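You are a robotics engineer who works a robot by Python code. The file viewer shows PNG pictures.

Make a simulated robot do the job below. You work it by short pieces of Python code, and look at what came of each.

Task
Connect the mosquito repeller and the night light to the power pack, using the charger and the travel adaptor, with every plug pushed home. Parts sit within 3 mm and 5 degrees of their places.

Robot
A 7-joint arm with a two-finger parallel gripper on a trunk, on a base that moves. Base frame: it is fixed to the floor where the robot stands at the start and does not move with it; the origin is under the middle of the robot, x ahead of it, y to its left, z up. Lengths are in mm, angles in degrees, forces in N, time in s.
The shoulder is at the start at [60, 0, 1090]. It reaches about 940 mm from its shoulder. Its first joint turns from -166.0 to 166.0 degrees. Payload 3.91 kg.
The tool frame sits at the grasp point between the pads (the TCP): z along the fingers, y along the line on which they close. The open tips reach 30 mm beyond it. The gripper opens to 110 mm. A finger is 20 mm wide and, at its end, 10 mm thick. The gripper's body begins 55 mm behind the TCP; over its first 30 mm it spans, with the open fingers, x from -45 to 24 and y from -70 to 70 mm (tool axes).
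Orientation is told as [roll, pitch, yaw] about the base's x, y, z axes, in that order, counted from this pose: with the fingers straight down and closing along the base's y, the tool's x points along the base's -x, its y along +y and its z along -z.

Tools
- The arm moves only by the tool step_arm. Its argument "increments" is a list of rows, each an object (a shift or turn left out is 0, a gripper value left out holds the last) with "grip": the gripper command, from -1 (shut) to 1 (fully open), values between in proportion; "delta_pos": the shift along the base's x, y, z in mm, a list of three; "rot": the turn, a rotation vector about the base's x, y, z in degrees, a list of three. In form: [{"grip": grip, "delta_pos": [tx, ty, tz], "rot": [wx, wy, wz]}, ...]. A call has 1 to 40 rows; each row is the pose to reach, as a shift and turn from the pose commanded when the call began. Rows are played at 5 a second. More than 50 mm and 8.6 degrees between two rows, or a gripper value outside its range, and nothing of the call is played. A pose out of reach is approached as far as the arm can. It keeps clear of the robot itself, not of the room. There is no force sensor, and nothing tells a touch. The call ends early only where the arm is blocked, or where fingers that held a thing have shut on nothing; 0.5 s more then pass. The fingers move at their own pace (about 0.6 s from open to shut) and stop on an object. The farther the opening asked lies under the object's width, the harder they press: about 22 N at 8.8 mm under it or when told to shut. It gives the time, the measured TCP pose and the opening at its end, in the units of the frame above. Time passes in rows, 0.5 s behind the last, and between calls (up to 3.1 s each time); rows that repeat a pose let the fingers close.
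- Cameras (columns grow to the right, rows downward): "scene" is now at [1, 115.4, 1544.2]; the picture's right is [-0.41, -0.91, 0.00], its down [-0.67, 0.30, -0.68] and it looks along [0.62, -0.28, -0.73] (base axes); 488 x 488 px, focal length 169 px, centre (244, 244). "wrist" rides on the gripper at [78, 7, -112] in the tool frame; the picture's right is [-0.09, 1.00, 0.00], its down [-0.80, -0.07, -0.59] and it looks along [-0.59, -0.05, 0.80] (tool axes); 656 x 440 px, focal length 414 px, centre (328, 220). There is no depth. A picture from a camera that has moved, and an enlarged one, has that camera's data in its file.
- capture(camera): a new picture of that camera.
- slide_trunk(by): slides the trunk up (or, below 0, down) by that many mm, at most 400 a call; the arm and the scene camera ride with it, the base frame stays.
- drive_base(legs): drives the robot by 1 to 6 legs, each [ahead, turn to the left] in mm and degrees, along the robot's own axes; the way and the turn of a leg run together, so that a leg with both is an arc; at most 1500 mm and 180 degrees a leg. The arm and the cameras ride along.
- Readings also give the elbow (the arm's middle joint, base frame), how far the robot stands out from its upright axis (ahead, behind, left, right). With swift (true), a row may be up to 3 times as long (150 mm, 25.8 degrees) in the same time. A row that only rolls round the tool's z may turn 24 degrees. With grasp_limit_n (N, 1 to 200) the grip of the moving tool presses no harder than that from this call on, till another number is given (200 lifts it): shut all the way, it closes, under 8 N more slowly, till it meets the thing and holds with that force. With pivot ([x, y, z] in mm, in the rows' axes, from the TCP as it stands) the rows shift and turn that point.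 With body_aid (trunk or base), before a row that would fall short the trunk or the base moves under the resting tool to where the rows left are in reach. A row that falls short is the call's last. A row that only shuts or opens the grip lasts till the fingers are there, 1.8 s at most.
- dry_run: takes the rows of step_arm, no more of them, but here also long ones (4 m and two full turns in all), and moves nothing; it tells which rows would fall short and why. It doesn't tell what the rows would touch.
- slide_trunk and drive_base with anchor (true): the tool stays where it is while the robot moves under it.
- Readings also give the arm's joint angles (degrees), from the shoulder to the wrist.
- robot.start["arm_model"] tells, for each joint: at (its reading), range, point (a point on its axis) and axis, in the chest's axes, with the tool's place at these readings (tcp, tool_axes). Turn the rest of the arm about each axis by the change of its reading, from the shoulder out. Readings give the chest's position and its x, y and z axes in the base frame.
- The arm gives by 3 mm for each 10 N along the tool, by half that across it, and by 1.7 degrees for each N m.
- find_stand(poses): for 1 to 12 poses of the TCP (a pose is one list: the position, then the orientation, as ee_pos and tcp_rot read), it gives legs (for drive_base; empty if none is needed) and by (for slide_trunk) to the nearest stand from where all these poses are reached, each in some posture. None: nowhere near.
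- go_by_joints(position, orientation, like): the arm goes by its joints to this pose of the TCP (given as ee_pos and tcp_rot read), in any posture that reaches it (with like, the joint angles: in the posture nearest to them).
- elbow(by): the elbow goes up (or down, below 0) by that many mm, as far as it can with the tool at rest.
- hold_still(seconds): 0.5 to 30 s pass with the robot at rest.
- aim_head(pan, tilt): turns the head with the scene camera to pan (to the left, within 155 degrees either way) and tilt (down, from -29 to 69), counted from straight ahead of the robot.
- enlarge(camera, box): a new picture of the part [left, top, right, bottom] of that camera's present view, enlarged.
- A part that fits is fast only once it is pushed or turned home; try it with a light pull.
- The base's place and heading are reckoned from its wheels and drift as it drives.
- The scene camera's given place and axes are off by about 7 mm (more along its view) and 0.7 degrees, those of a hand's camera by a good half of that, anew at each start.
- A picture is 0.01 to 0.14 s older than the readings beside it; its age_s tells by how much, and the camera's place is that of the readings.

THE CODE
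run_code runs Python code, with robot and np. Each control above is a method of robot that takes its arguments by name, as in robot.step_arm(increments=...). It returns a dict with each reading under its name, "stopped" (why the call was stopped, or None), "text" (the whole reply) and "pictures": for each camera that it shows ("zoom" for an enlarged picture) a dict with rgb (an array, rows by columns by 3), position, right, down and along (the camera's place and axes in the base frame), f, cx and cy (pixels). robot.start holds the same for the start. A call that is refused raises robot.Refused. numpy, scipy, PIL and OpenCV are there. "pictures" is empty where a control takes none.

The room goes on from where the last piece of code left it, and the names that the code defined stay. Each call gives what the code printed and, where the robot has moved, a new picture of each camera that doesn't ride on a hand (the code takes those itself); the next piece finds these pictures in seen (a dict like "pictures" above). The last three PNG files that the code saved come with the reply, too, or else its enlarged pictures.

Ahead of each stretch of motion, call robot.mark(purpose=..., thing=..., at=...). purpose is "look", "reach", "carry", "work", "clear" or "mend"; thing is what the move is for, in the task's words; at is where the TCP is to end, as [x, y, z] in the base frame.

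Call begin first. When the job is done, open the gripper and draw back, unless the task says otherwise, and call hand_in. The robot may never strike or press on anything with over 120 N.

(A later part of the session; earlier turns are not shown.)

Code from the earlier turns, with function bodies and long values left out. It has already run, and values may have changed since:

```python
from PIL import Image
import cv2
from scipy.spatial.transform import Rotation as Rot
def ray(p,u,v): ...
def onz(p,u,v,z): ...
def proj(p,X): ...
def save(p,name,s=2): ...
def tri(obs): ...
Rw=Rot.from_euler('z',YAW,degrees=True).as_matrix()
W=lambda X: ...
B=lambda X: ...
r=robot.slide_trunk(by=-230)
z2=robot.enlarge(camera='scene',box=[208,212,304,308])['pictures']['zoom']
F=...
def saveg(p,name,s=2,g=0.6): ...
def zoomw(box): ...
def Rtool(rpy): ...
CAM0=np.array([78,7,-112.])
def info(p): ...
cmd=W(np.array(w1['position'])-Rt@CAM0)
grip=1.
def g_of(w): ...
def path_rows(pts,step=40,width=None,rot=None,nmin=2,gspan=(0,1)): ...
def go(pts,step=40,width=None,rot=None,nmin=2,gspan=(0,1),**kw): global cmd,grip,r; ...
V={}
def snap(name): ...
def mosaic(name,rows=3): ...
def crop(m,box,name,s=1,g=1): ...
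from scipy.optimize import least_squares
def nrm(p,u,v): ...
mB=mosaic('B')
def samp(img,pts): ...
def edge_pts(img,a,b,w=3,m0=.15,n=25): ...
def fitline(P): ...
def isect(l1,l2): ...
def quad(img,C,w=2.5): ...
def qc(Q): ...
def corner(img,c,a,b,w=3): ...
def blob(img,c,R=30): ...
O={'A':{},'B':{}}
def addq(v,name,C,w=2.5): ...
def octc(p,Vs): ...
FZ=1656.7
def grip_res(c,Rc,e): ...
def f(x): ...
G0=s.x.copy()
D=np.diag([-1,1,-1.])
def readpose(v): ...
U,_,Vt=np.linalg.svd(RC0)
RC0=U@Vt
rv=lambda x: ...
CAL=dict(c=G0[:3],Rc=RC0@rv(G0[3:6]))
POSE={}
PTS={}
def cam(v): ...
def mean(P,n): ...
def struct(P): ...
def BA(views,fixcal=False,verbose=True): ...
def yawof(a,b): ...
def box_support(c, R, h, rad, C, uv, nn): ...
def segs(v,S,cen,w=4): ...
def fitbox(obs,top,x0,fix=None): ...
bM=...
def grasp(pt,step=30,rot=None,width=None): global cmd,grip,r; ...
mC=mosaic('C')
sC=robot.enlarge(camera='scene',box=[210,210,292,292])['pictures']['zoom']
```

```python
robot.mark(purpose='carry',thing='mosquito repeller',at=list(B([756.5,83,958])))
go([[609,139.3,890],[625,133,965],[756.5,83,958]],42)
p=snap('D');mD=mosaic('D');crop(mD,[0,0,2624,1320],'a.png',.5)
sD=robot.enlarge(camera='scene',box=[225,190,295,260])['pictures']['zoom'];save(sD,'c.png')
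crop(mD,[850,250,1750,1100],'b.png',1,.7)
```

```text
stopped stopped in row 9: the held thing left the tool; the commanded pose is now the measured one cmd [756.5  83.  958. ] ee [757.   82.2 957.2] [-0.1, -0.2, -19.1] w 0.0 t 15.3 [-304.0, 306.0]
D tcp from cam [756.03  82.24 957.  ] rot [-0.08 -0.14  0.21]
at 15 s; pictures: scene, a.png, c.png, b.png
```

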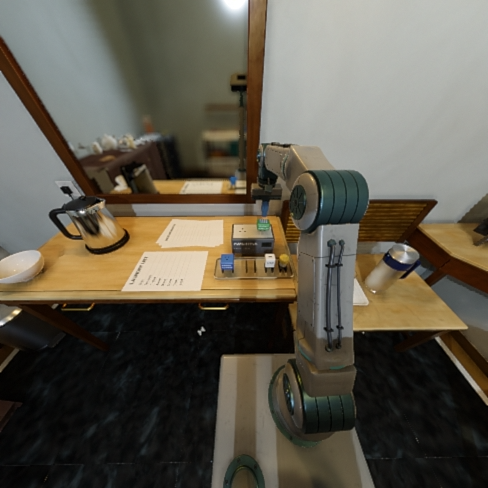

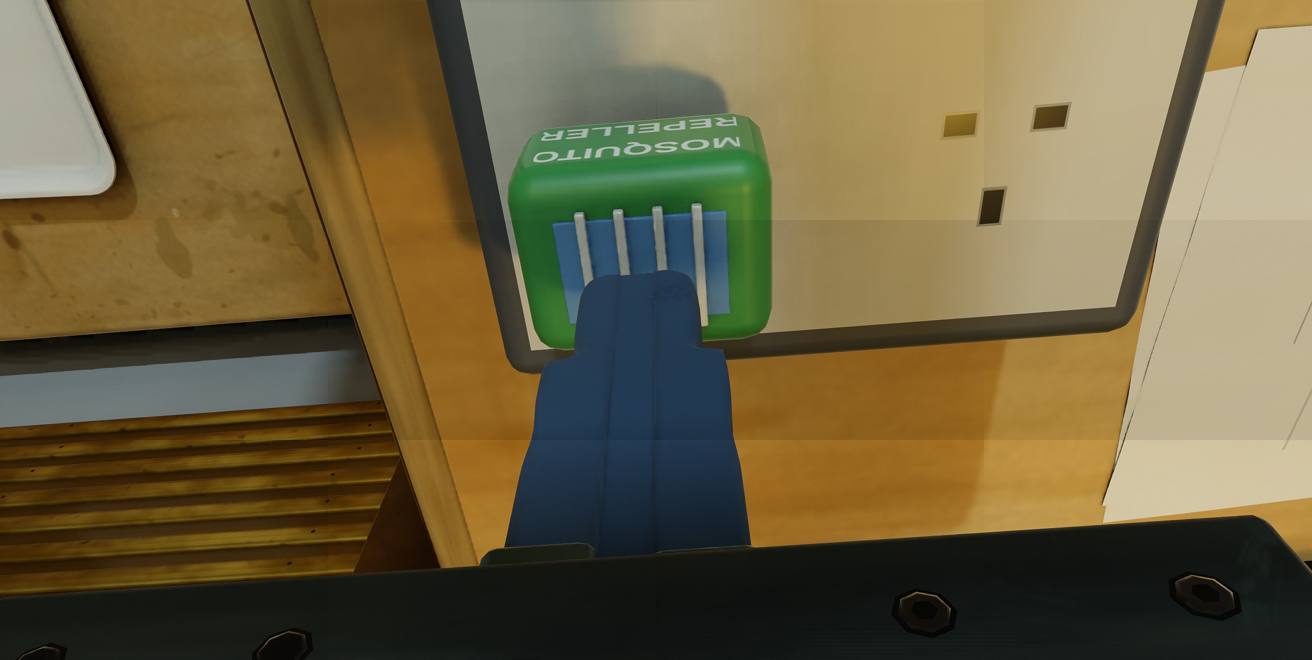

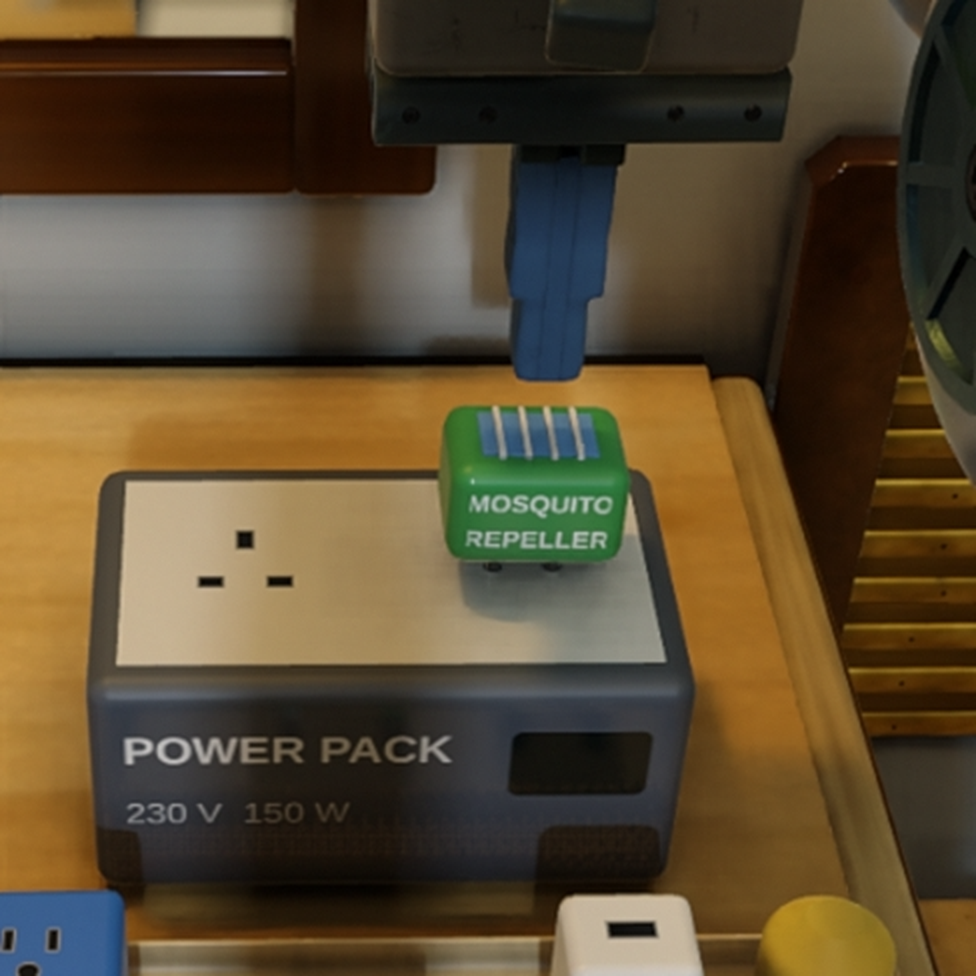

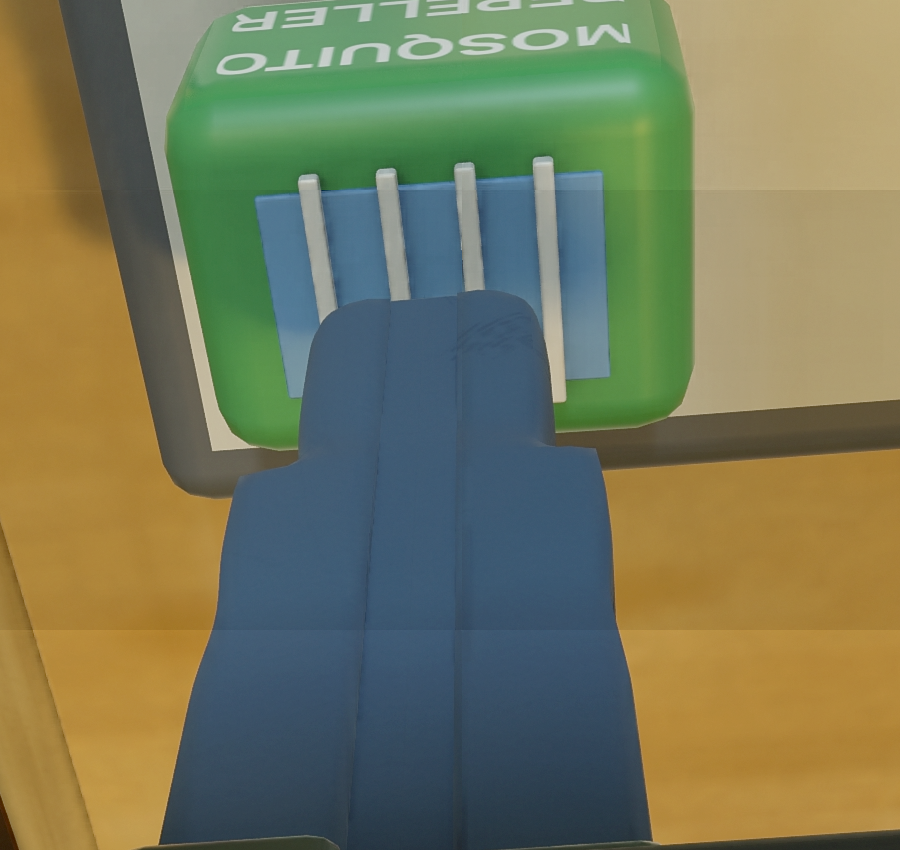

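```python
print(r['text'])
O['C']={};O['D']={}
def auto(v,names,w=3):
    C=cam(v)
    for n in names:
        Q0=proj(C,np.array([PTS[n+str(i)] for i in range(4)]));addq(v,n,Q0,w)
addq('C','usb',[(212,936),(402,923),(434,994),(247,1006)],3);addq('C','usR',[(2462,757),(2517,754),(2483,851),(2429,855)],3)
for k,c in dict(ukR=(1920,250),ukL=(2102,234),ukE=(1984,412)).items():
    pass
def hole(v,k,C):
    Q=quad(V[v]['m']['rgb'],C,2.5);O[v][k]=qc(Q);print(k,np.abs(Q-np.array(C)).max().round(1),O[v][k].round(1))
crop(mD,[1850,160,2200,480],'a.png',3)
sD2=robot.enlarge(camera='scene',box=[250,212,280,242])['pictures']['zoom'];saveg(sD2,'c.png')
crop(mD,[1900,0,2624,1100],'b.png',1)
```

```text
time_s: 15.3
ee_pos: [741.6, -172.6, 957.2]
tcp_rot: [-0.1, -0.2, -19.1]
width: 0.0
joint angles: [-2.6, 26.5, 5.3, 73.1, -2.5, 80.4, 7.5]
elbow: [398.3, -100.0, 1182.3]
joints allow a turn about the tool's z of: [180.0, -210.0]
trunk travel left (down, up): [-304.0, 306.0]
robot x, y, heading: [145.2, -26.2, -19.5]
stands out: [657.0, 250.0, 258.0, 258.0]
chest position: [145.2, -23.7, 858.9]
chest axes: [[0.9433, -0.332, -0.0001], [0.332, 0.9433, -0.0001], [0.0001, 0.0001, 1.0]]
head pan, tilt: [0.1, 41.9]
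stopped in row 9: the held thing left the tool; the commanded pose is now the measured one
C usb 6.1
C usR 3.6
at 15 s; pictures: a.png, c.png, b.png
```

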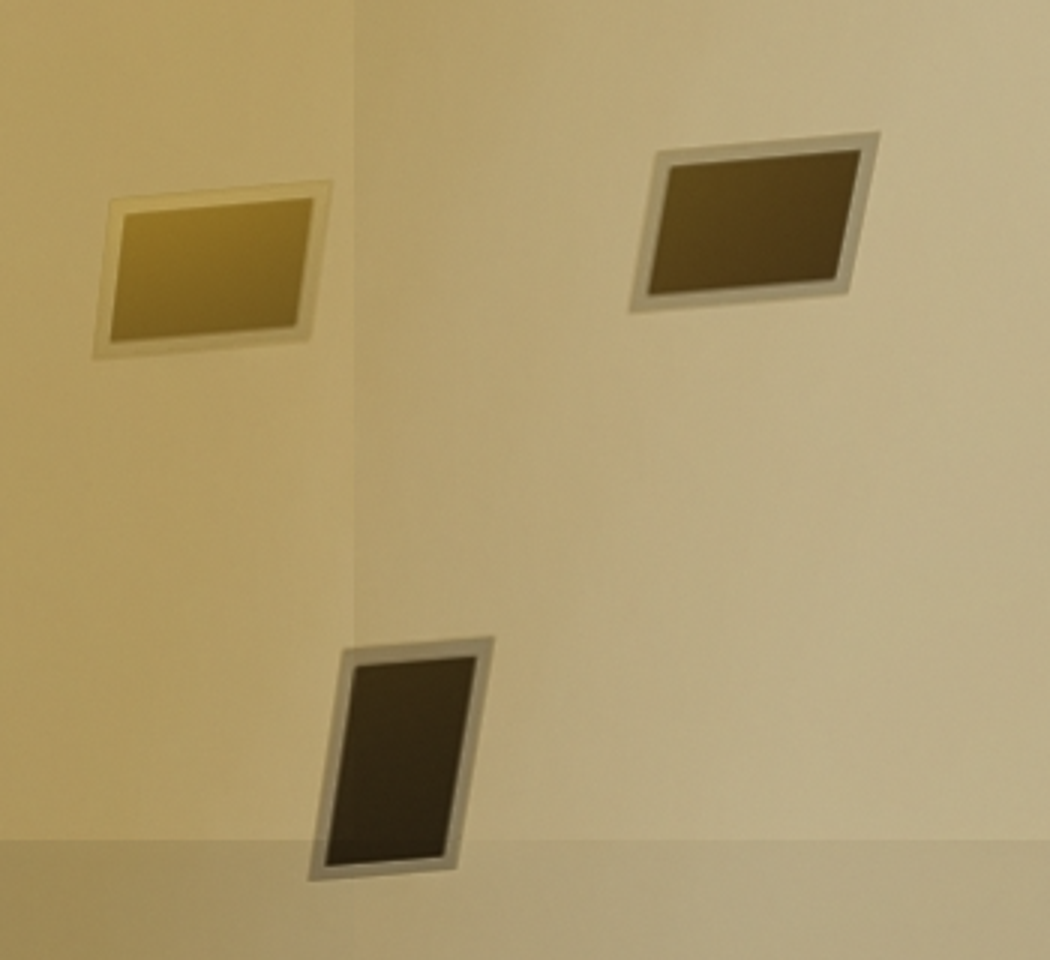

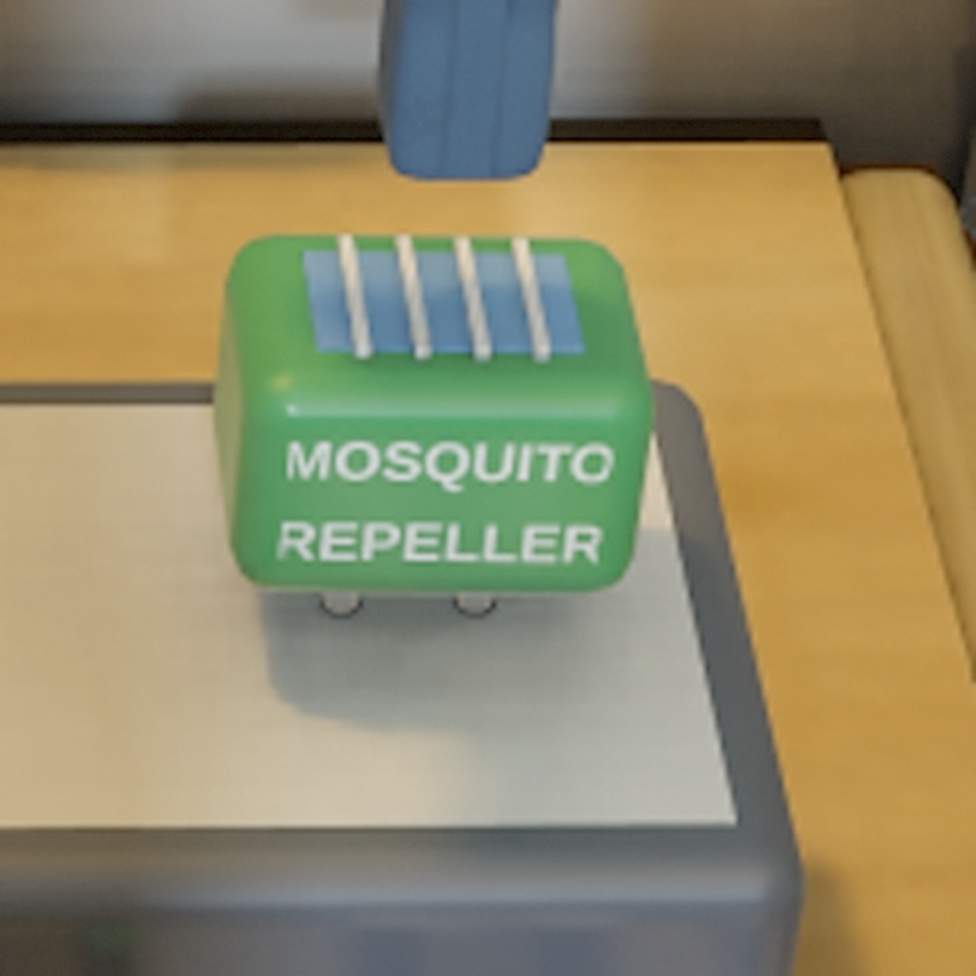

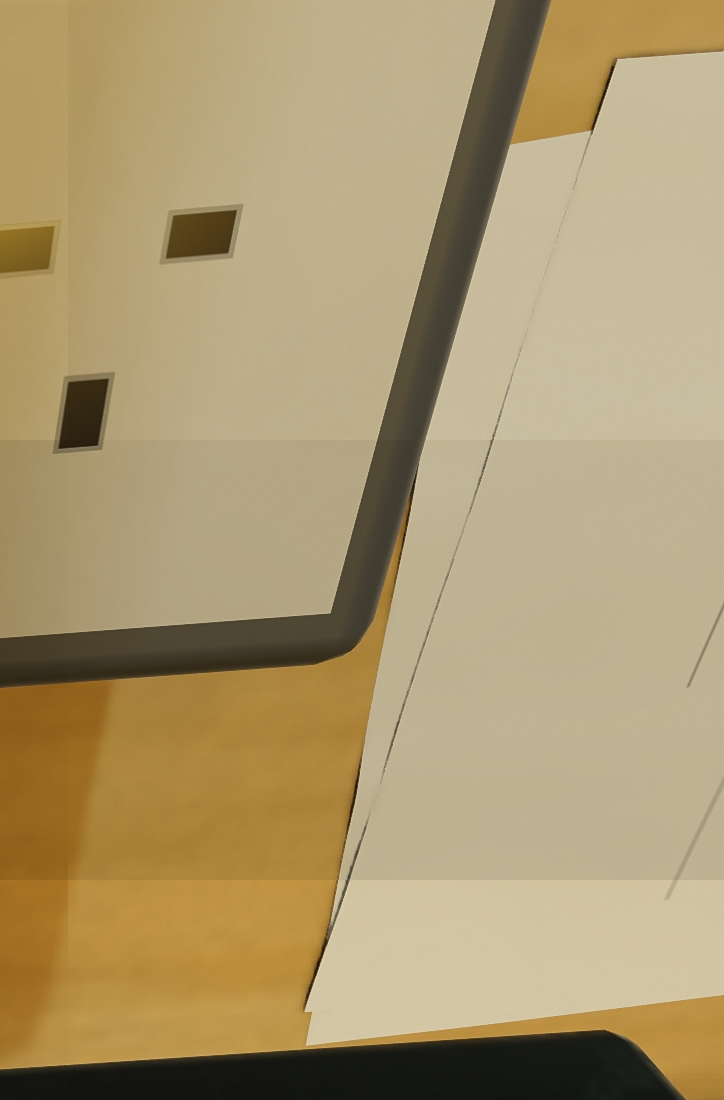

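```python
c3=lambda L:[(1850+x/3,160+y/3) for x,y in L]
hole('D','ukR',c3([(125,214),(313,198),(296,326),(110,342)]));hole('D','ukL',c3([(670,166),(861,150),(836,279),(648,295)]));hole('D','ukE',c3([(356,667),(476,657),(443,856),(325,866)]))
im=mD['rgb']
O['D']['pBL']=corner(im,(2231,613),(2395,2),(1600,662));O['D']['pBR']=isect(fitline(edge_pts(im,(922,2),(1062,701),4)),fitline(edge_pts(im,(2231,613),(1600,662),4)))
print(O['D']['pBL'],O['D']['pBR'],proj(cam('D'),PTS['pap2']))
O['D']['pap2']=corner(im,(2517,59),(2494,125),(2622,51))
addq('C','usb',[O['C']['usb%d'%i] for i in range(4)],3);addq('C','usR',[O['C']['usR%d'%i] for i in range(4)],2)
print({k:v.round(1) for k,v in O['C'].items()})
struct0=struct
def struct(P):
    o=struct0(P)
    eu=(P['euL']+P['euR'])/2;uk=(P['ukL']+P['ukR']+P['ukE'])/3
    o+=list(((P['pFL']+P['pBR'])/2-(eu+uk)/2)[:2]/.15)
    a=P['pFL']-P['pBL'];b=P['pBR']-P['pBL'];o.append(a@b/np.linalg.norm(b)/.05)
    return o
BA(['A','B','C','D'])
for n in['mat','usb','usL','usR']:print(n,mean(PTS,n).round(2))
for k in['euR','euL','ukR','ukL','ukE','pFL','pBL','pBR']:print(k,PTS[k].round(2))
L=[fitline(edge_pts(im,a,b,2.5,.03,30)) for a,b in[((1106,447),(1451,422)),((1451,422),(1460,626)),((1460,626),(1418,629)),((1139,647),(1106,447))]]
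L[2]=fitline(np.r_[edge_pts(im,(1460,626),(1418,629),2.5,.1,6),edge_pts(im,(1139,647),(1151,646),2.5,.3,6)])
Q=np.array([isect(L[i-1],L[i]) for i in range(4)]);print(Q)
MAT=np.array([[-12,-18,0],[-12,18,0],[12,18,0],[12,-18,0.]])
def pnp(C,M,Q,x0):
    s=least_squares(lambda x:(proj(C,M@rv(x[3:]).T+x[:3])-Q).ravel(),np.r_[x0,0,0,0]);print('pnp',s.x.round(2),np.abs(s.fun).max().round(2));return s.x
x=pnp(cam('D'),MAT,Q,[756,83,900]);print(x[:3]+rv(x[3:])@[0,0,851.3-x[2]])
```

```text
ukR 0.3 [1920.4  250.3]
ukL 0.3 [2101.1  234.5]
ukE 0.4 [1983.3  414.2]
[2230.58039454  613.49220076] [1062.27925494  701.10481869] [ 2.66756367e+03 -1.34064583e+00]
C usb 0.6
C usR 0.1
{'usb0': array([210.2, 937.1]), 'usb1': array([397.9, 923.1]), 'usb2': array([435.8, 994.7]), 'usb3': array([ 253.7, 1007.3]), 'usR0': array([2464.4,  758.5]), 'usR1': array([2518.5,  754.6]), 'usR2': array([2479.4,  851.7]), 'usR3': array([2427.5,  855.3])}
A tcp [ 623.7   146.75 1010.52] -cmd [1.7  0.75 0.52] -read [-0.28  1.2   1.06 -0.15 -0.14 -0.02] rot [-0.34  0.05 -0.39] rms 0.46 1.5
B tcp [606.49 140.16 883.25] -cmd [-1.51  1.16 -1.75] -read [ 1.48 -0.07 -1.08 -0.39  0.32 -0.15] rot [-0.5   0.16  0.06] rms 0.33 1.3
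C tcp [607.69 138.18 824.24] -cmd [-1.31 -1.12 -2.76] -read [-0.19 -0.48 -3.03 -0.21  0.    0.01] rot [-0.33 -0.18  0.15] rms 0.07 0.2
D tcp [755.64  81.96 960.33] -cmd [-0.86 -1.04  2.33] -read [-0.4  -0.28  3.33  0.58  0.24  0.48] rot [0.5  0.1  0.69] rms 20.72 71.8
cal [ 7.3260e+01  9.0100e+00 -1.0881e+02  4.5000e-01  1.0000e-02  9.0000e-02]
mat [609.18 139.59 821.12]
usb [609.37  62.75 832.29]
usL [612.96 243.54 825.24]
usR [613.03 230.62 825.24]
euR [752.69  75.18 858.34]
euL [752.66  94.13 858.35]
ukR [745.43 161.67 858.34]
ukL [745.34 183.73 858.34]
ukE [767.2  172.81 858.34]
pFL [705.36 212.1  858.34]
pBL [799.41 212.42 858.37]
pBR [799.94  45.46 858.33]
[[1103.9715297   446.49605275]
 [1452.0951113   420.34847514]
 [1459.68152377  626.8123455 ]
 [1139.88066809  647.88153367]]
pnp [7.5693e+02 8.2300e+01 9.0383e+02 2.1600e+00 2.1000e+00 6.6000e-01] 0.29
[754.99267586  84.2688047  851.37275773]
at 15 s; pictures: none, as the robot has not moved
```

```python
O['D'].pop('pap2')
BA(['A','B','D'])
for n in['mat','usb','usL','usR']:print(n,mean(PTS,n).round(2))
for k in['euR','euL','ukR','ukL','ukE','pFL','pBL','pBR']:print(k,PTS[k].round(2))
x=pnp(cam('D'),MAT,Q,[756,83,900]);print(x[:3]+rv(x[3:])@[0,0,851.3-x[2]])
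def fitpose(v,S,dims,rad,x0):
    s=least_squares(lambda x:np.r_[box_support(x[:3],rv(x[3:]),np.array(dims)/2,rad,cam(v),*S),x[3:]*.01],np.r_[x0,0,0,0]);print('box',s.x.round(2),np.abs(s.fun).max().round(2));return s.x
SD=segs('D',[((1019,420),(1066,640)),((1543,375),(1543,610)),((1090,256),(1460,228)),((1412,683),(1480,678)),((1126,699),(1146,699)),((1030,352),(1050,295)),((1523,268),(1538,325))],(1300,480))
x=fitpose('D',SD,bM[3:6],bM[6],[756,83,880])
```

```text
A tcp [ 623.06  146.12 1008.93] -cmd [ 1.06  0.12 -1.07] -read [-0.92  0.57 -0.54  0.06  0.12  0.01] rot [-0.13  0.31 -0.36] rms 0.29 1.6
B tcp [605.58 139.79 884.37] -cmd [-2.42  0.79 -0.63] -read [ 0.57 -0.44  0.04  0.01 -0.05 -0.03] rot [-0.09 -0.21  0.19] rms 0.2 0.9
D tcp [756.22  82.14 957.49] -cmd [-0.28 -0.86 -0.51] -read [ 0.18 -0.09  0.49  0.01 -0.03  0.02] rot [-0.07 -0.17  0.22] rms 0.05 0.1
cal [ 7.3600e+01  9.0700e+00 -1.0822e+02  2.4000e-01 -1.0000e-02  1.1000e-01]
mat [607.09 139.91 826.1 ]
usb [607.4   64.73 836.3 ]
usL [610.82 241.6  830.26]
usR [610.86 228.89 830.26]
euR [755.75  73.67 851.19]
euL [755.79  92.66 851.19]
ukR [748.58 161.94 851.18]
ukL [748.57 184.15 851.19]
ukE [770.78 173.06 851.19]
pFL [707.83 213.05 851.19]
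pBL [803.84 213.02 851.18]
pBR [803.77  43.19 851.19]
pnp [7.5805e+02 8.1900e+01 9.0068e+02 1.5800e+00 1.6100e+00 1.7000e-01] 0.29
[756.65768068  83.25999736 851.33842211]
box [7.5784e+02 8.2410e+01 8.8228e+02 3.4000e-01 4.3900e+00 1.1600e+00] 0.1
at 15 s; pictures: none, as the robot has not moved
```

```python
cmd=np.array([756.2,82.1,957.5])
robot.mark(purpose='mend',thing='mosquito repeller',at=list(B([757,82.9,903])))
T=np.array([757,82.9,903]);d=T-cmd
rows=[{'delta_pos':list(map(float,B(d*e))),'grip':g_of(74)} for e in(.04,.12,.24,.45,.72,.92,1)]
r=robot.step_arm(increments=rows);cmd=T;grip=g_of(74);print(r['stopped'],W(r['ee_pos']),r['width'])
r=robot.step_arm(increments=[{'grip':-1}]);grip=-1;print(r['stopped'],W(r['ee_pos']),r['width'])
p=snap('E');mE=mosaic('E');crop(mE,[0,0,2624,1320],'a.png',.5,.7)
sE=robot.enlarge(camera='scene',box=[240,205,290,255])['pictures']['zoom'];saveg(sE,'c.png')
```

```text
None [757.55457922  83.26193311 902.1       ] 73.7
None [757.61590787  83.38936464 901.9       ] 55.3
E tcp from cam [756.57  81.99 901.95] rot [-0.11 -0.03  0.11]
at 19 s; pictures: scene, a.png, c.png
```

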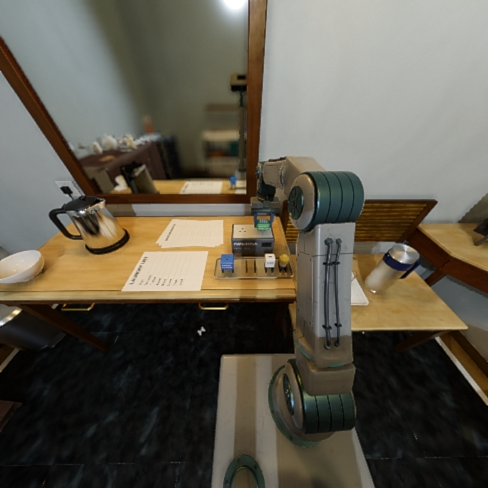

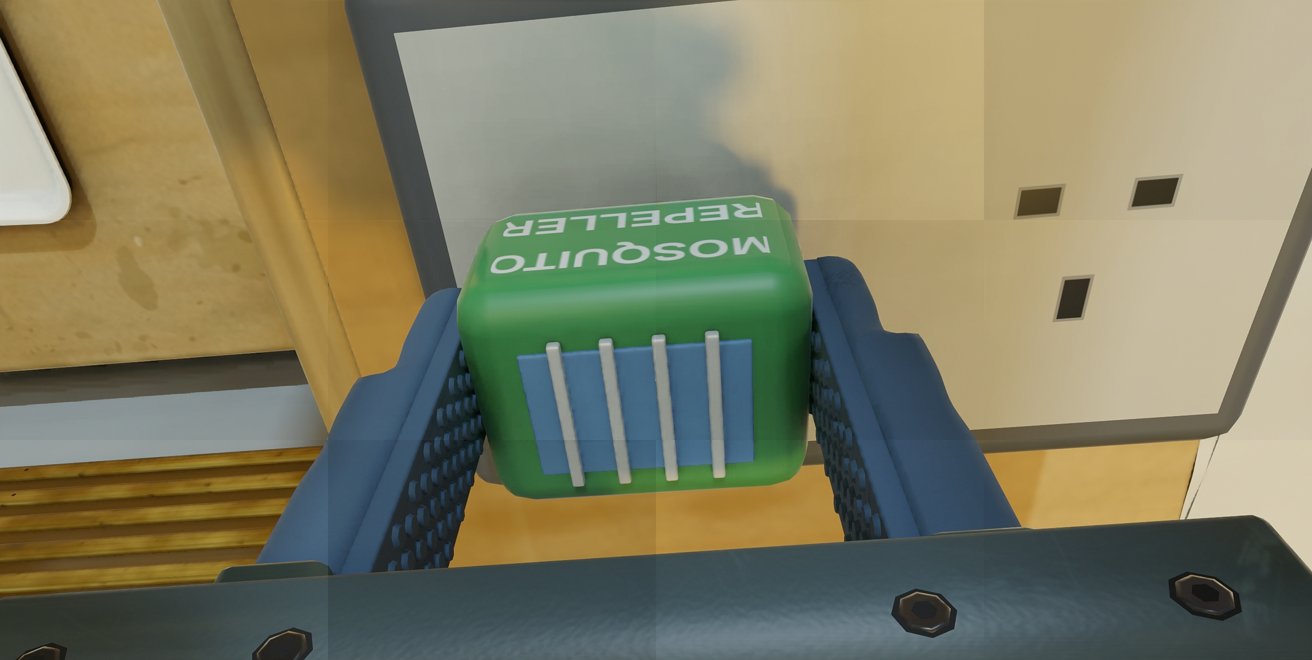

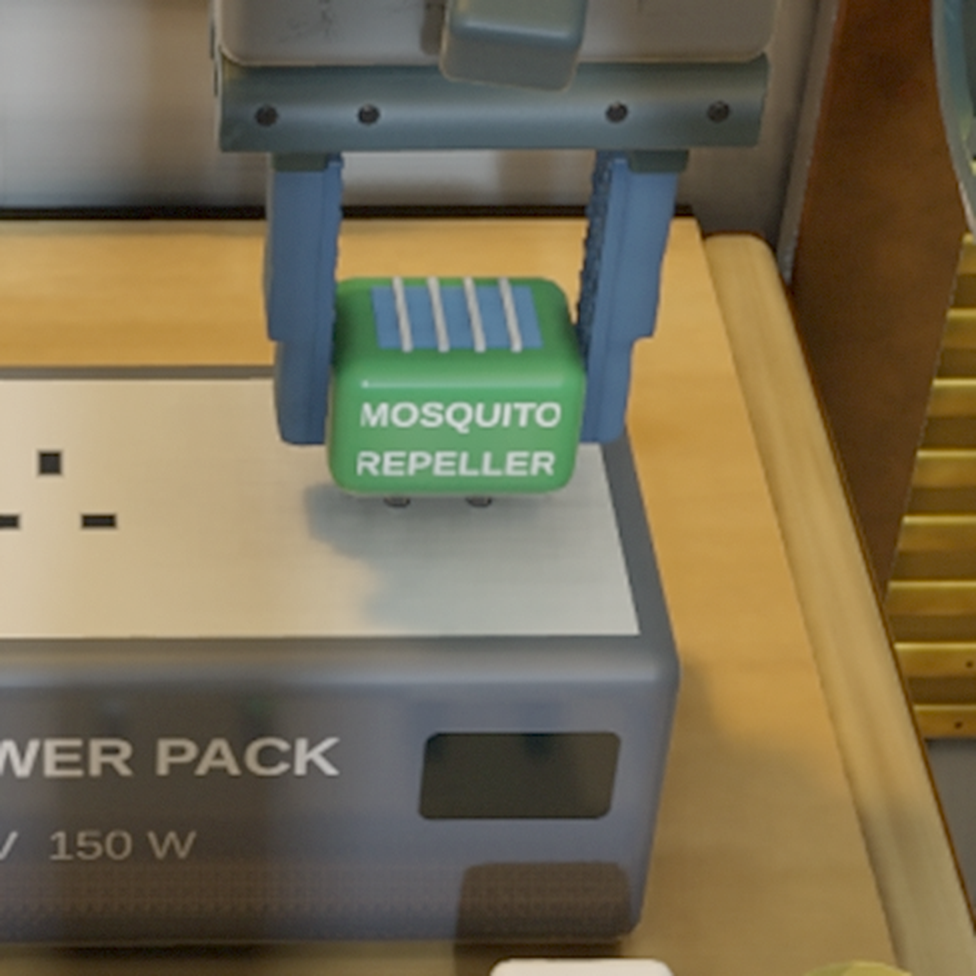

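```python
ZP=851.19
PTS['pFR']=PTS['pFL']+PTS['pBR']-PTS['pBL']
CD=cam('D');HQ=[]
for C_ in ([(125,214),(313,198),(296,326),(110,342)],[(670,166),(861,150),(836,279),(648,295)],[(356,667),(476,657),(443,856),(325,866)]):
    HQ.append(np.array([onz(CD,*q,ZP) for q in quad(mD['rgb'],c3(C_))]));print(np.linalg.norm(HQ[-1][0]-HQ[-1][1]).round(2),np.linalg.norm(HQ[-1][2]-HQ[-1][1]).round(2))
def poly_edges(Qs,n,dark_in):
    out=[];c=np.mean(Qs,0)
    for i in range(len(Qs)):
        a,b=Qs[i],Qs[(i+1)%len(Qs)];d=(b-a)/np.linalg.norm(b-a);o=(a+b)/2-c;o=o-d*(o@d);o/=np.linalg.norm(o)
        for t in (np.arange(n)+1)/(n+1):out.append(np.r_[a+(b-a)*t,d,o if dark_in else -o])
    return out
def circ_edges(c,R,n,dark_in=True):
    return [np.r_[np.array(c)+R*np.array([np.cos(a),np.sin(a),0]),-np.sin(a),np.cos(a),0,np.array([np.cos(a),np.sin(a),0])*(1 if dark_in else -1)] for a in np.linspace(0,2*np.pi,n,endpoint=False)]
E_PLATE=np.array(poly_edges([PTS[k] for k in('pFR','pFL','pBL','pBR')],60,False));E_UK=np.array(sum([poly_edges(q,5,True) for q in HQ],[]))
def match(img,C,E,w,thr,ok=None):
    u=proj(C,E[:,:3]);d=proj(C,E[:,:3]+.1*E[:,3:6])-u;d/=np.linalg.norm(d,axis=1)[:,None];nn=np.c_[-d[:,1],d[:,0]]
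    nn*=np.sign(((proj(C,E[:,:3]+.1*E[:,6:9])-u)*nn).sum(1))[:,None]
    s=np.arange(-w-1,w+1.01,.25);P=u[:,None]+s[None,:,None]*nn[:,None]
    g=np.mean([samp(img,P+k*d[:,None]).mean(-1) for k in(-1,0,1)],0);G=(g[:,8:]-g[:,:-8]);ss=s[4:-4];i=G.argmax(1);gm=G.max(1)
    ww=np.clip(G-.5*gm[:,None],0,None)*(abs(ss[None]-ss[i][:,None])<=1.25)+1e-9;off=(ww@ss)/ww.sum(1)
    k=(gm>thr)&(u[:,0]>5)&(u[:,0]<2619)&(u[:,1]>5)&(u[:,1]<1185-u[:,0]*.066)
    if ok is not None:k&=ok(u)
    return E[k,:3],(u+off[:,None]*nn)[k],nn[k]
def outside(x0,y0,x1): return lambda u:~((u[:,0]>x0)&(u[:,0]<x1)&(u[:,1]>y0))
def locate(v,E,ok=None,draw=None,ws=(22,10,4,2)):
    POSE.pop(v,None);t0,R0=readpose(v);x=np.zeros(6);img=V[v]['m']['rgb']
    for w in ws:
        X,U,N=match(img,cam(v),E,w,14,ok)
        def f(x):
            POSE[v]=(t0+x[:3],rv(x[3:])@R0);return np.r_[((proj(cam(v),X)-U)*N).sum(1),x[:3]/1.5,x[3:]/.08]
        s=least_squares(f,x,loss='cauchy',f_scale=max(1,w/4));x=s.x;e=f(x)[:-6]
    t,R=POSE[v];print(v,'tcp',t.round(2),'-cmd',(t-V[v]['cmd']).round(2),'-read',x.round(2),'rot',Rot.from_matrix(R@D).as_rotvec(degrees=True).round(2),'n',len(e),'med',np.median(abs(e)).round(2),'out',(abs(e)>1.5).sum())
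    if draw:
        a=img.copy()
        for q in U:cv2.circle(a,(int(q[0]),int(q[1])),4,(255,0,0),-1)
        Image.fromarray(a).resize((1312,660)).save(draw)
    return t,R
def matpose(v,Q0):
    Q=quad(V[v]['m']['rgb'],Q0,5);Q=quad(V[v]['m']['rgb'],Q,2.5);x=pnp(cam(v),MAT,Q,(POSE.get(v) or readpose(v))[0]);t,R=POSE.get(v) or readpose(v);print('  in hand',(x[:3]-t).round(2));return x,Q
locate('E',np.r_[E_PLATE,E_UK],outside(650,370,2000))
x,QE=matpose('E',[(1034,710),(1503,678),(1507,920),(1086,948)])
x,_=matpose('C',[(1030,706),(1505,670),(1511,924),(1080,954)])
```

```text
7.75 5.25
7.72 5.23
5.24 9.2
E tcp [756.91  82.66 902.67] -cmd [-0.09 -0.24 -0.33] -read [ 0.34  0.67  0.71  0.12 -0.06  0.09] rot [ 0.01 -0.09  0.2 ] n 149 med 0.1 out 0
pnp [7.5809e+02 8.2620e+01 9.0037e+02 6.6000e-01 1.1400e+00 1.0000e-01] 0.66
  in hand [ 1.18 -0.04 -2.29]
pnp [ 6.0744e+02  1.3821e+02  8.2372e+02 -3.0000e-02 -6.4000e-01  5.4000e-01] 0.58
  in hand [-0.25  0.03 -0.52]
at 19 s; pictures: none, as the robot has not moved
```

```python
robot.mark(purpose='work',thing='mosquito repeller',at=list(B([755.3,83.3,884])))
go([[755.3,83.3,884]],5,width=0)
def check(v):
    snap(v);mm=mosaic(v);crop(mm,[0,0,2624,1320],'a.png',.5,.7);return mm
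check('F');locate('F',np.r_[E_PLATE,E_UK],outside(650,370,2000));x,QF=matpose('F',QE)
sE=robot.enlarge(camera='scene',box=[240,205,290,255])['pictures']['zoom'];saveg(sE,'c.png')
```

```text
stopped None cmd [755.3  83.3 884. ] ee [756.2  82.7 892.4] [-0.1, -1.0, -19.2] w 55.3 t 20.0 [-304.0, 306.0]
F tcp from cam [756.79  83.1  892.58] rot [-0.27 -0.91  0.21]
F tcp [755.96  82.81 892.63] -cmd [ 0.66 -0.49  8.63] -read [-0.82 -0.29  0.05  0.15 -0.09 -0.02] rot [-0.11 -1.    0.18] n 146 med 0.13 out 0
pnp [7.5718e+02 8.2770e+01 8.9036e+02 4.1000e-01 2.4000e-01 1.0000e-02] 0.62
  in hand [ 1.23 -0.04 -2.28]
at 20 s; pictures: scene, a.png, c.png
```

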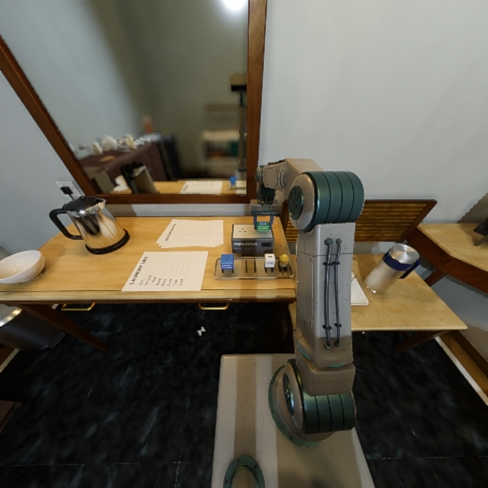

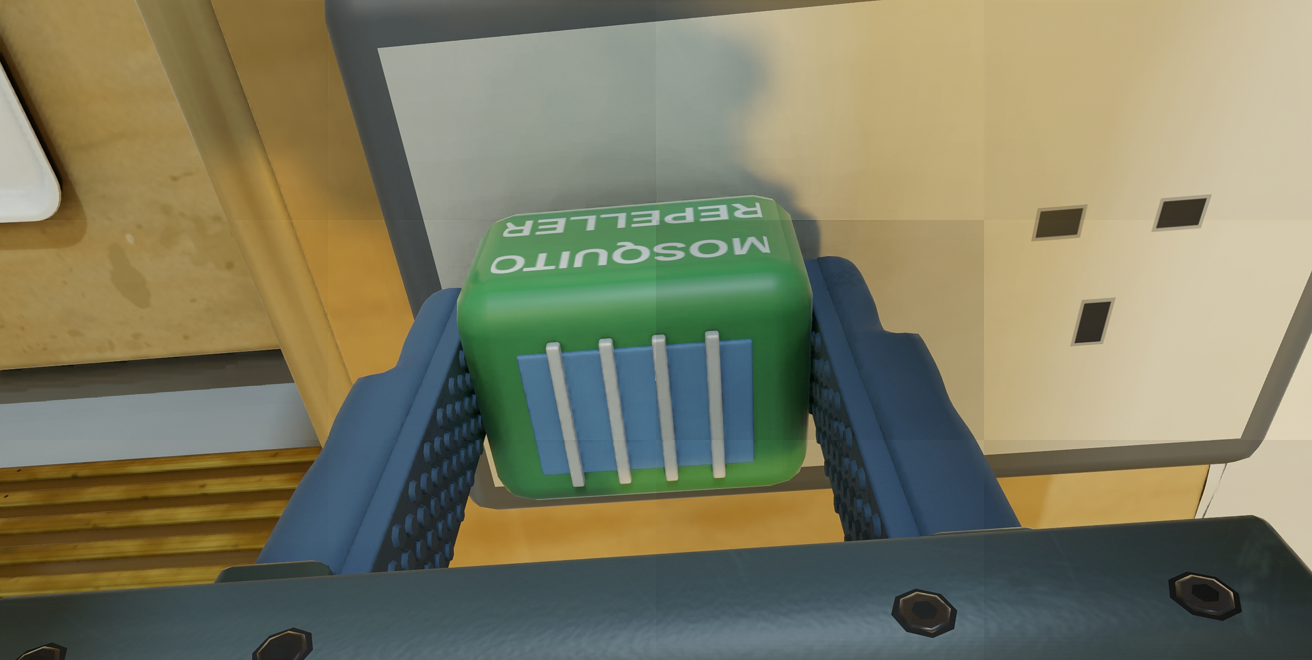

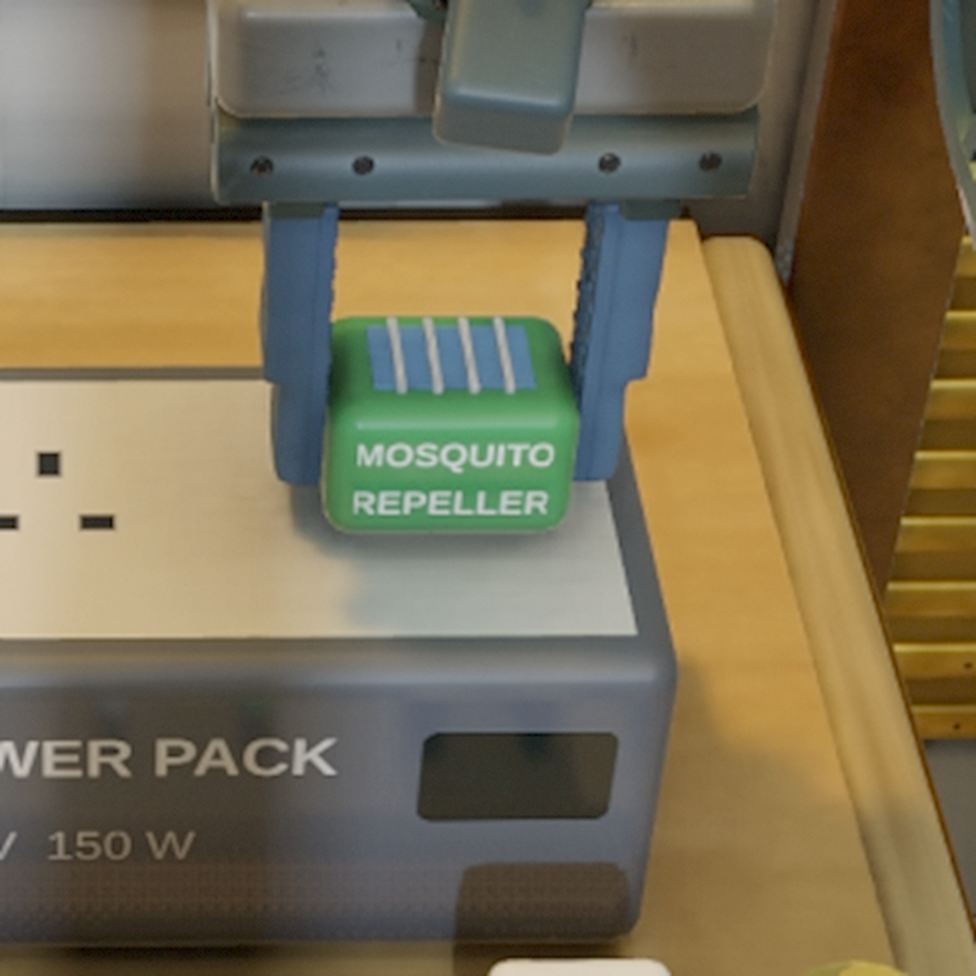

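```python
def scam0(p): return dict(position=W(p['position']),right=W(p['right']),down=W(p['down']),along=W(p['along']),f=p['f'],cx=p['cx'],cy=p['cy'])
SX=np.zeros(6)
def scam(p,x=None):
    x=SX if x is None else x;C=scam0(p);b=scam0(z2);R=rv(x[3:]);C['position']=b['position']+x[:3]
    for k in('right','down','along'):C[k]=R@b[k]
    return C
PP={k:PTS[k] for k in['ukL','ukR','ukE','euL','euR','pFL','pFR','pBL','pBR']};PP.update(usL=mean(PTS,'usL'),usR=mean(PTS,'usR'),usb=mean(PTS,'usb'),matFL=PTS['mat1'],matFR=PTS['mat0'])
def scr(v): t,R=POSE[v];return np.array([t+R@[24,y,G0[9]] for y in(G0[7],G0[8],-G0[8],-G0[7])])
def f(x):
    o=[proj(scam(z2,x),PP[k])-np.array(F[k][1])/2 for k in PP]
    return np.r_[np.ravel(o)/.3,x[:3]/7,x[3:]/.7]
s=least_squares(f,np.zeros(6));SX=s.x;print(SX.round(2),(s.fun*.3).round(1))
def ssegs(p,S,cen,w=3):
    V['_']={'m':p};return segs('_',[(np.array(a)/2,np.array(b)/2) for a,b in S],np.array(cen)/2,w)
Cs=scam(sE);print(proj(Cs,PTS['pFR'])*2,proj(Cs,PTS['ukR'])*2,proj(Cs,PTS['ukE'])*2)
# rails of the repeller, now bare
sR=robot.enlarge(camera='scene',box=[215,235,275,295])['pictures']['zoom'];saveg(sR,'a.png')
sE2=robot.enlarge(camera='scene',box=[250,212,280,242])['pictures']['zoom'];saveg(sE2,'c.png')
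crop(mB,[1000,100,1600,400],'b.png',2,.5)
for zz in (786,788,790):
    print(zz,onz(cam('B'),1097,226,zz).round(1),onz(cam('B'),737,262,zz).round(1),onz(cam('B'),257,304,zz).round(1))
```

```text
[-6.31  1.31 -2.69 -0.25  0.38 -0.7 ] [ 0.1 -0.   0.1 -0.1  0.  -0.1  0.  -0.  -0.2  0.2  0.3 -0.6 -0.1 -0.5
  0.8  0.3 -0.8  0.1 -0.3  0.2 -0.2  0.3  0.4  0.4 -0.1  0.1 -0.  -0.1
 -0.3  0.1 -0.1 -0.1  0.2 -0.3]
[638.44352514 631.65450028] [ 98.3568309  519.85759217] [ 49.3548382 461.517521 ]
786 [584.2 118.2 786. ] [584.6  74.  786. ] [584.4  13.5 786. ]
788 [583.7 118.5 788. ] [584.1  74.7 788. ] [583.9  14.9 788. ]
790 [583.2 118.8 790. ] [583.6  75.4 790. ] [583.4  16.2 790. ]
at 20 s; pictures: a.png, c.png, b.png
```

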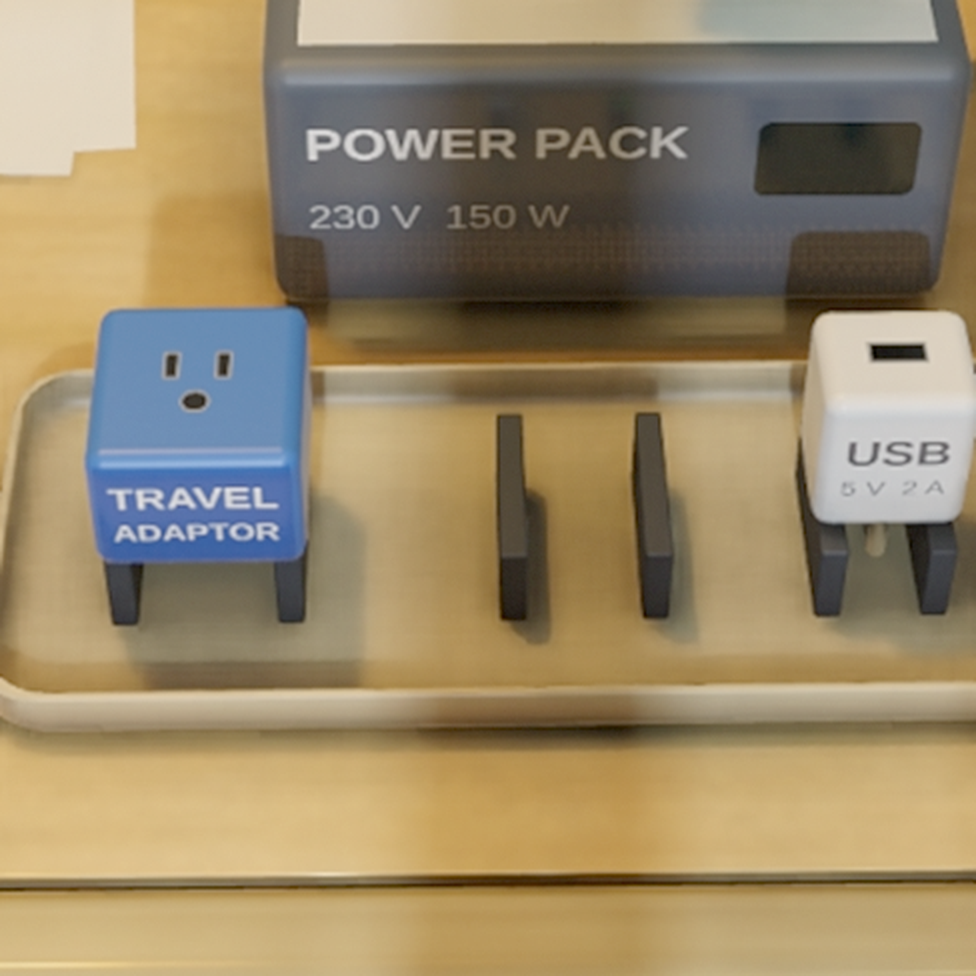

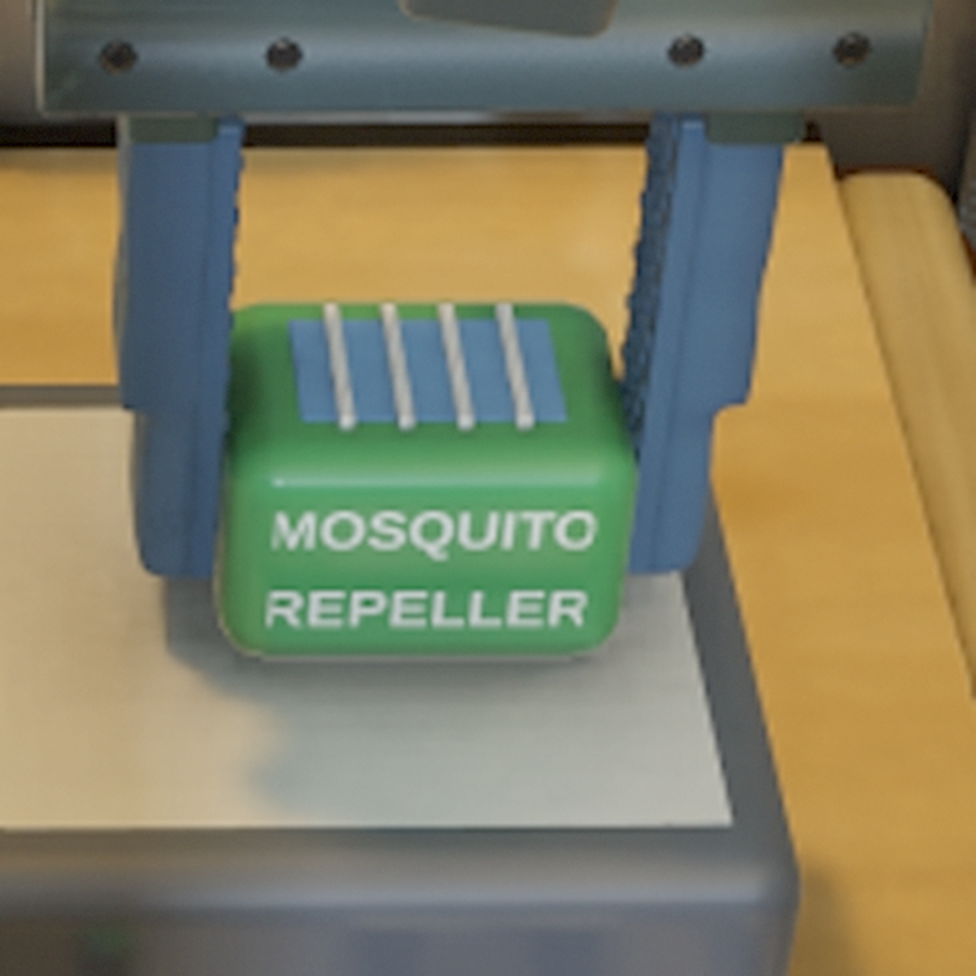

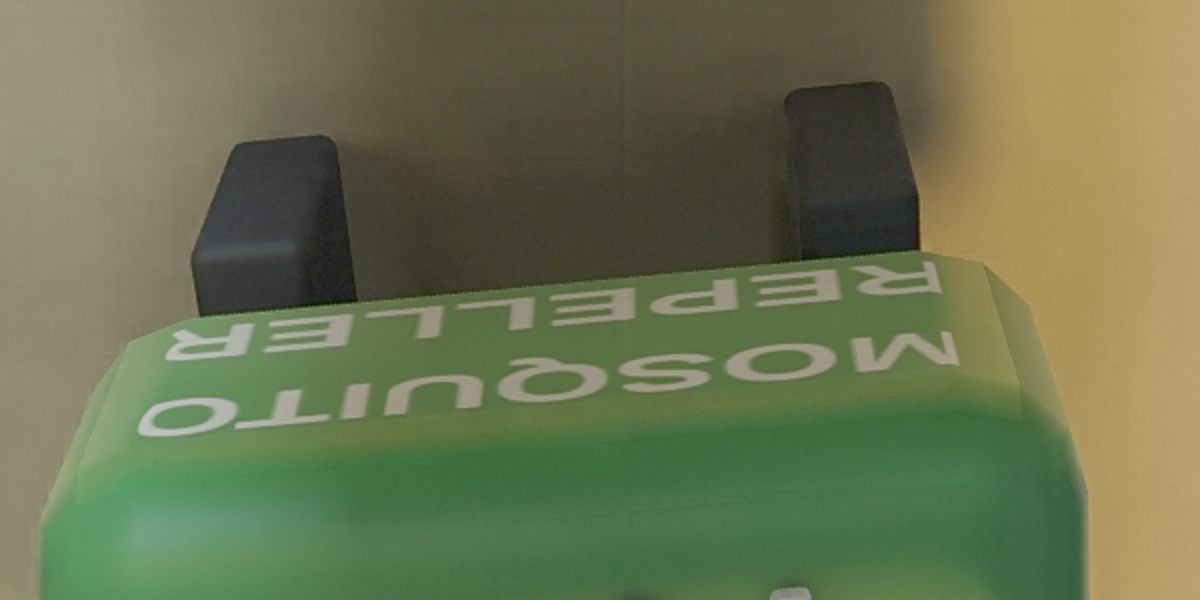

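```python
robot.mark(purpose='work',thing='mosquito repeller',at=list(B([754.3,83.5,878])))
go([[754.3,83.5,878]],3,width=0)
check('G');locate('G',np.r_[E_PLATE,E_UK],outside(650,370,2000));x,QG=matpose('G',QF)
sE=robot.enlarge(camera='scene',box=[240,205,290,255])['pictures']['zoom'];saveg(sE,'c.png')
```

```text
stopped None cmd [754.3  83.5 878. ] ee [756.9  84.4 888.5] [-0.2, -1.4, -19.2] w 55.5 t 20.8 [-304.0, 306.0]
G tcp from cam [755.58  83.49 887.71] rot [-0.21 -1.29  0.14]
G tcp [755.04  83.01 888.34] -cmd [ 0.74 -0.49 10.34] -read [-0.54 -0.49  0.62  0.07 -0.02 -0.01] rot [-0.14 -1.31  0.13] n 147 med 0.12 out 0
pnp [ 7.5620e+02  8.3020e+01  8.8642e+02  1.6000e-01 -9.0000e-01  7.0000e-02] 0.59
  in hand [ 1.16  0.01 -1.92]
at 21 s; pictures: scene, a.png, c.png
```

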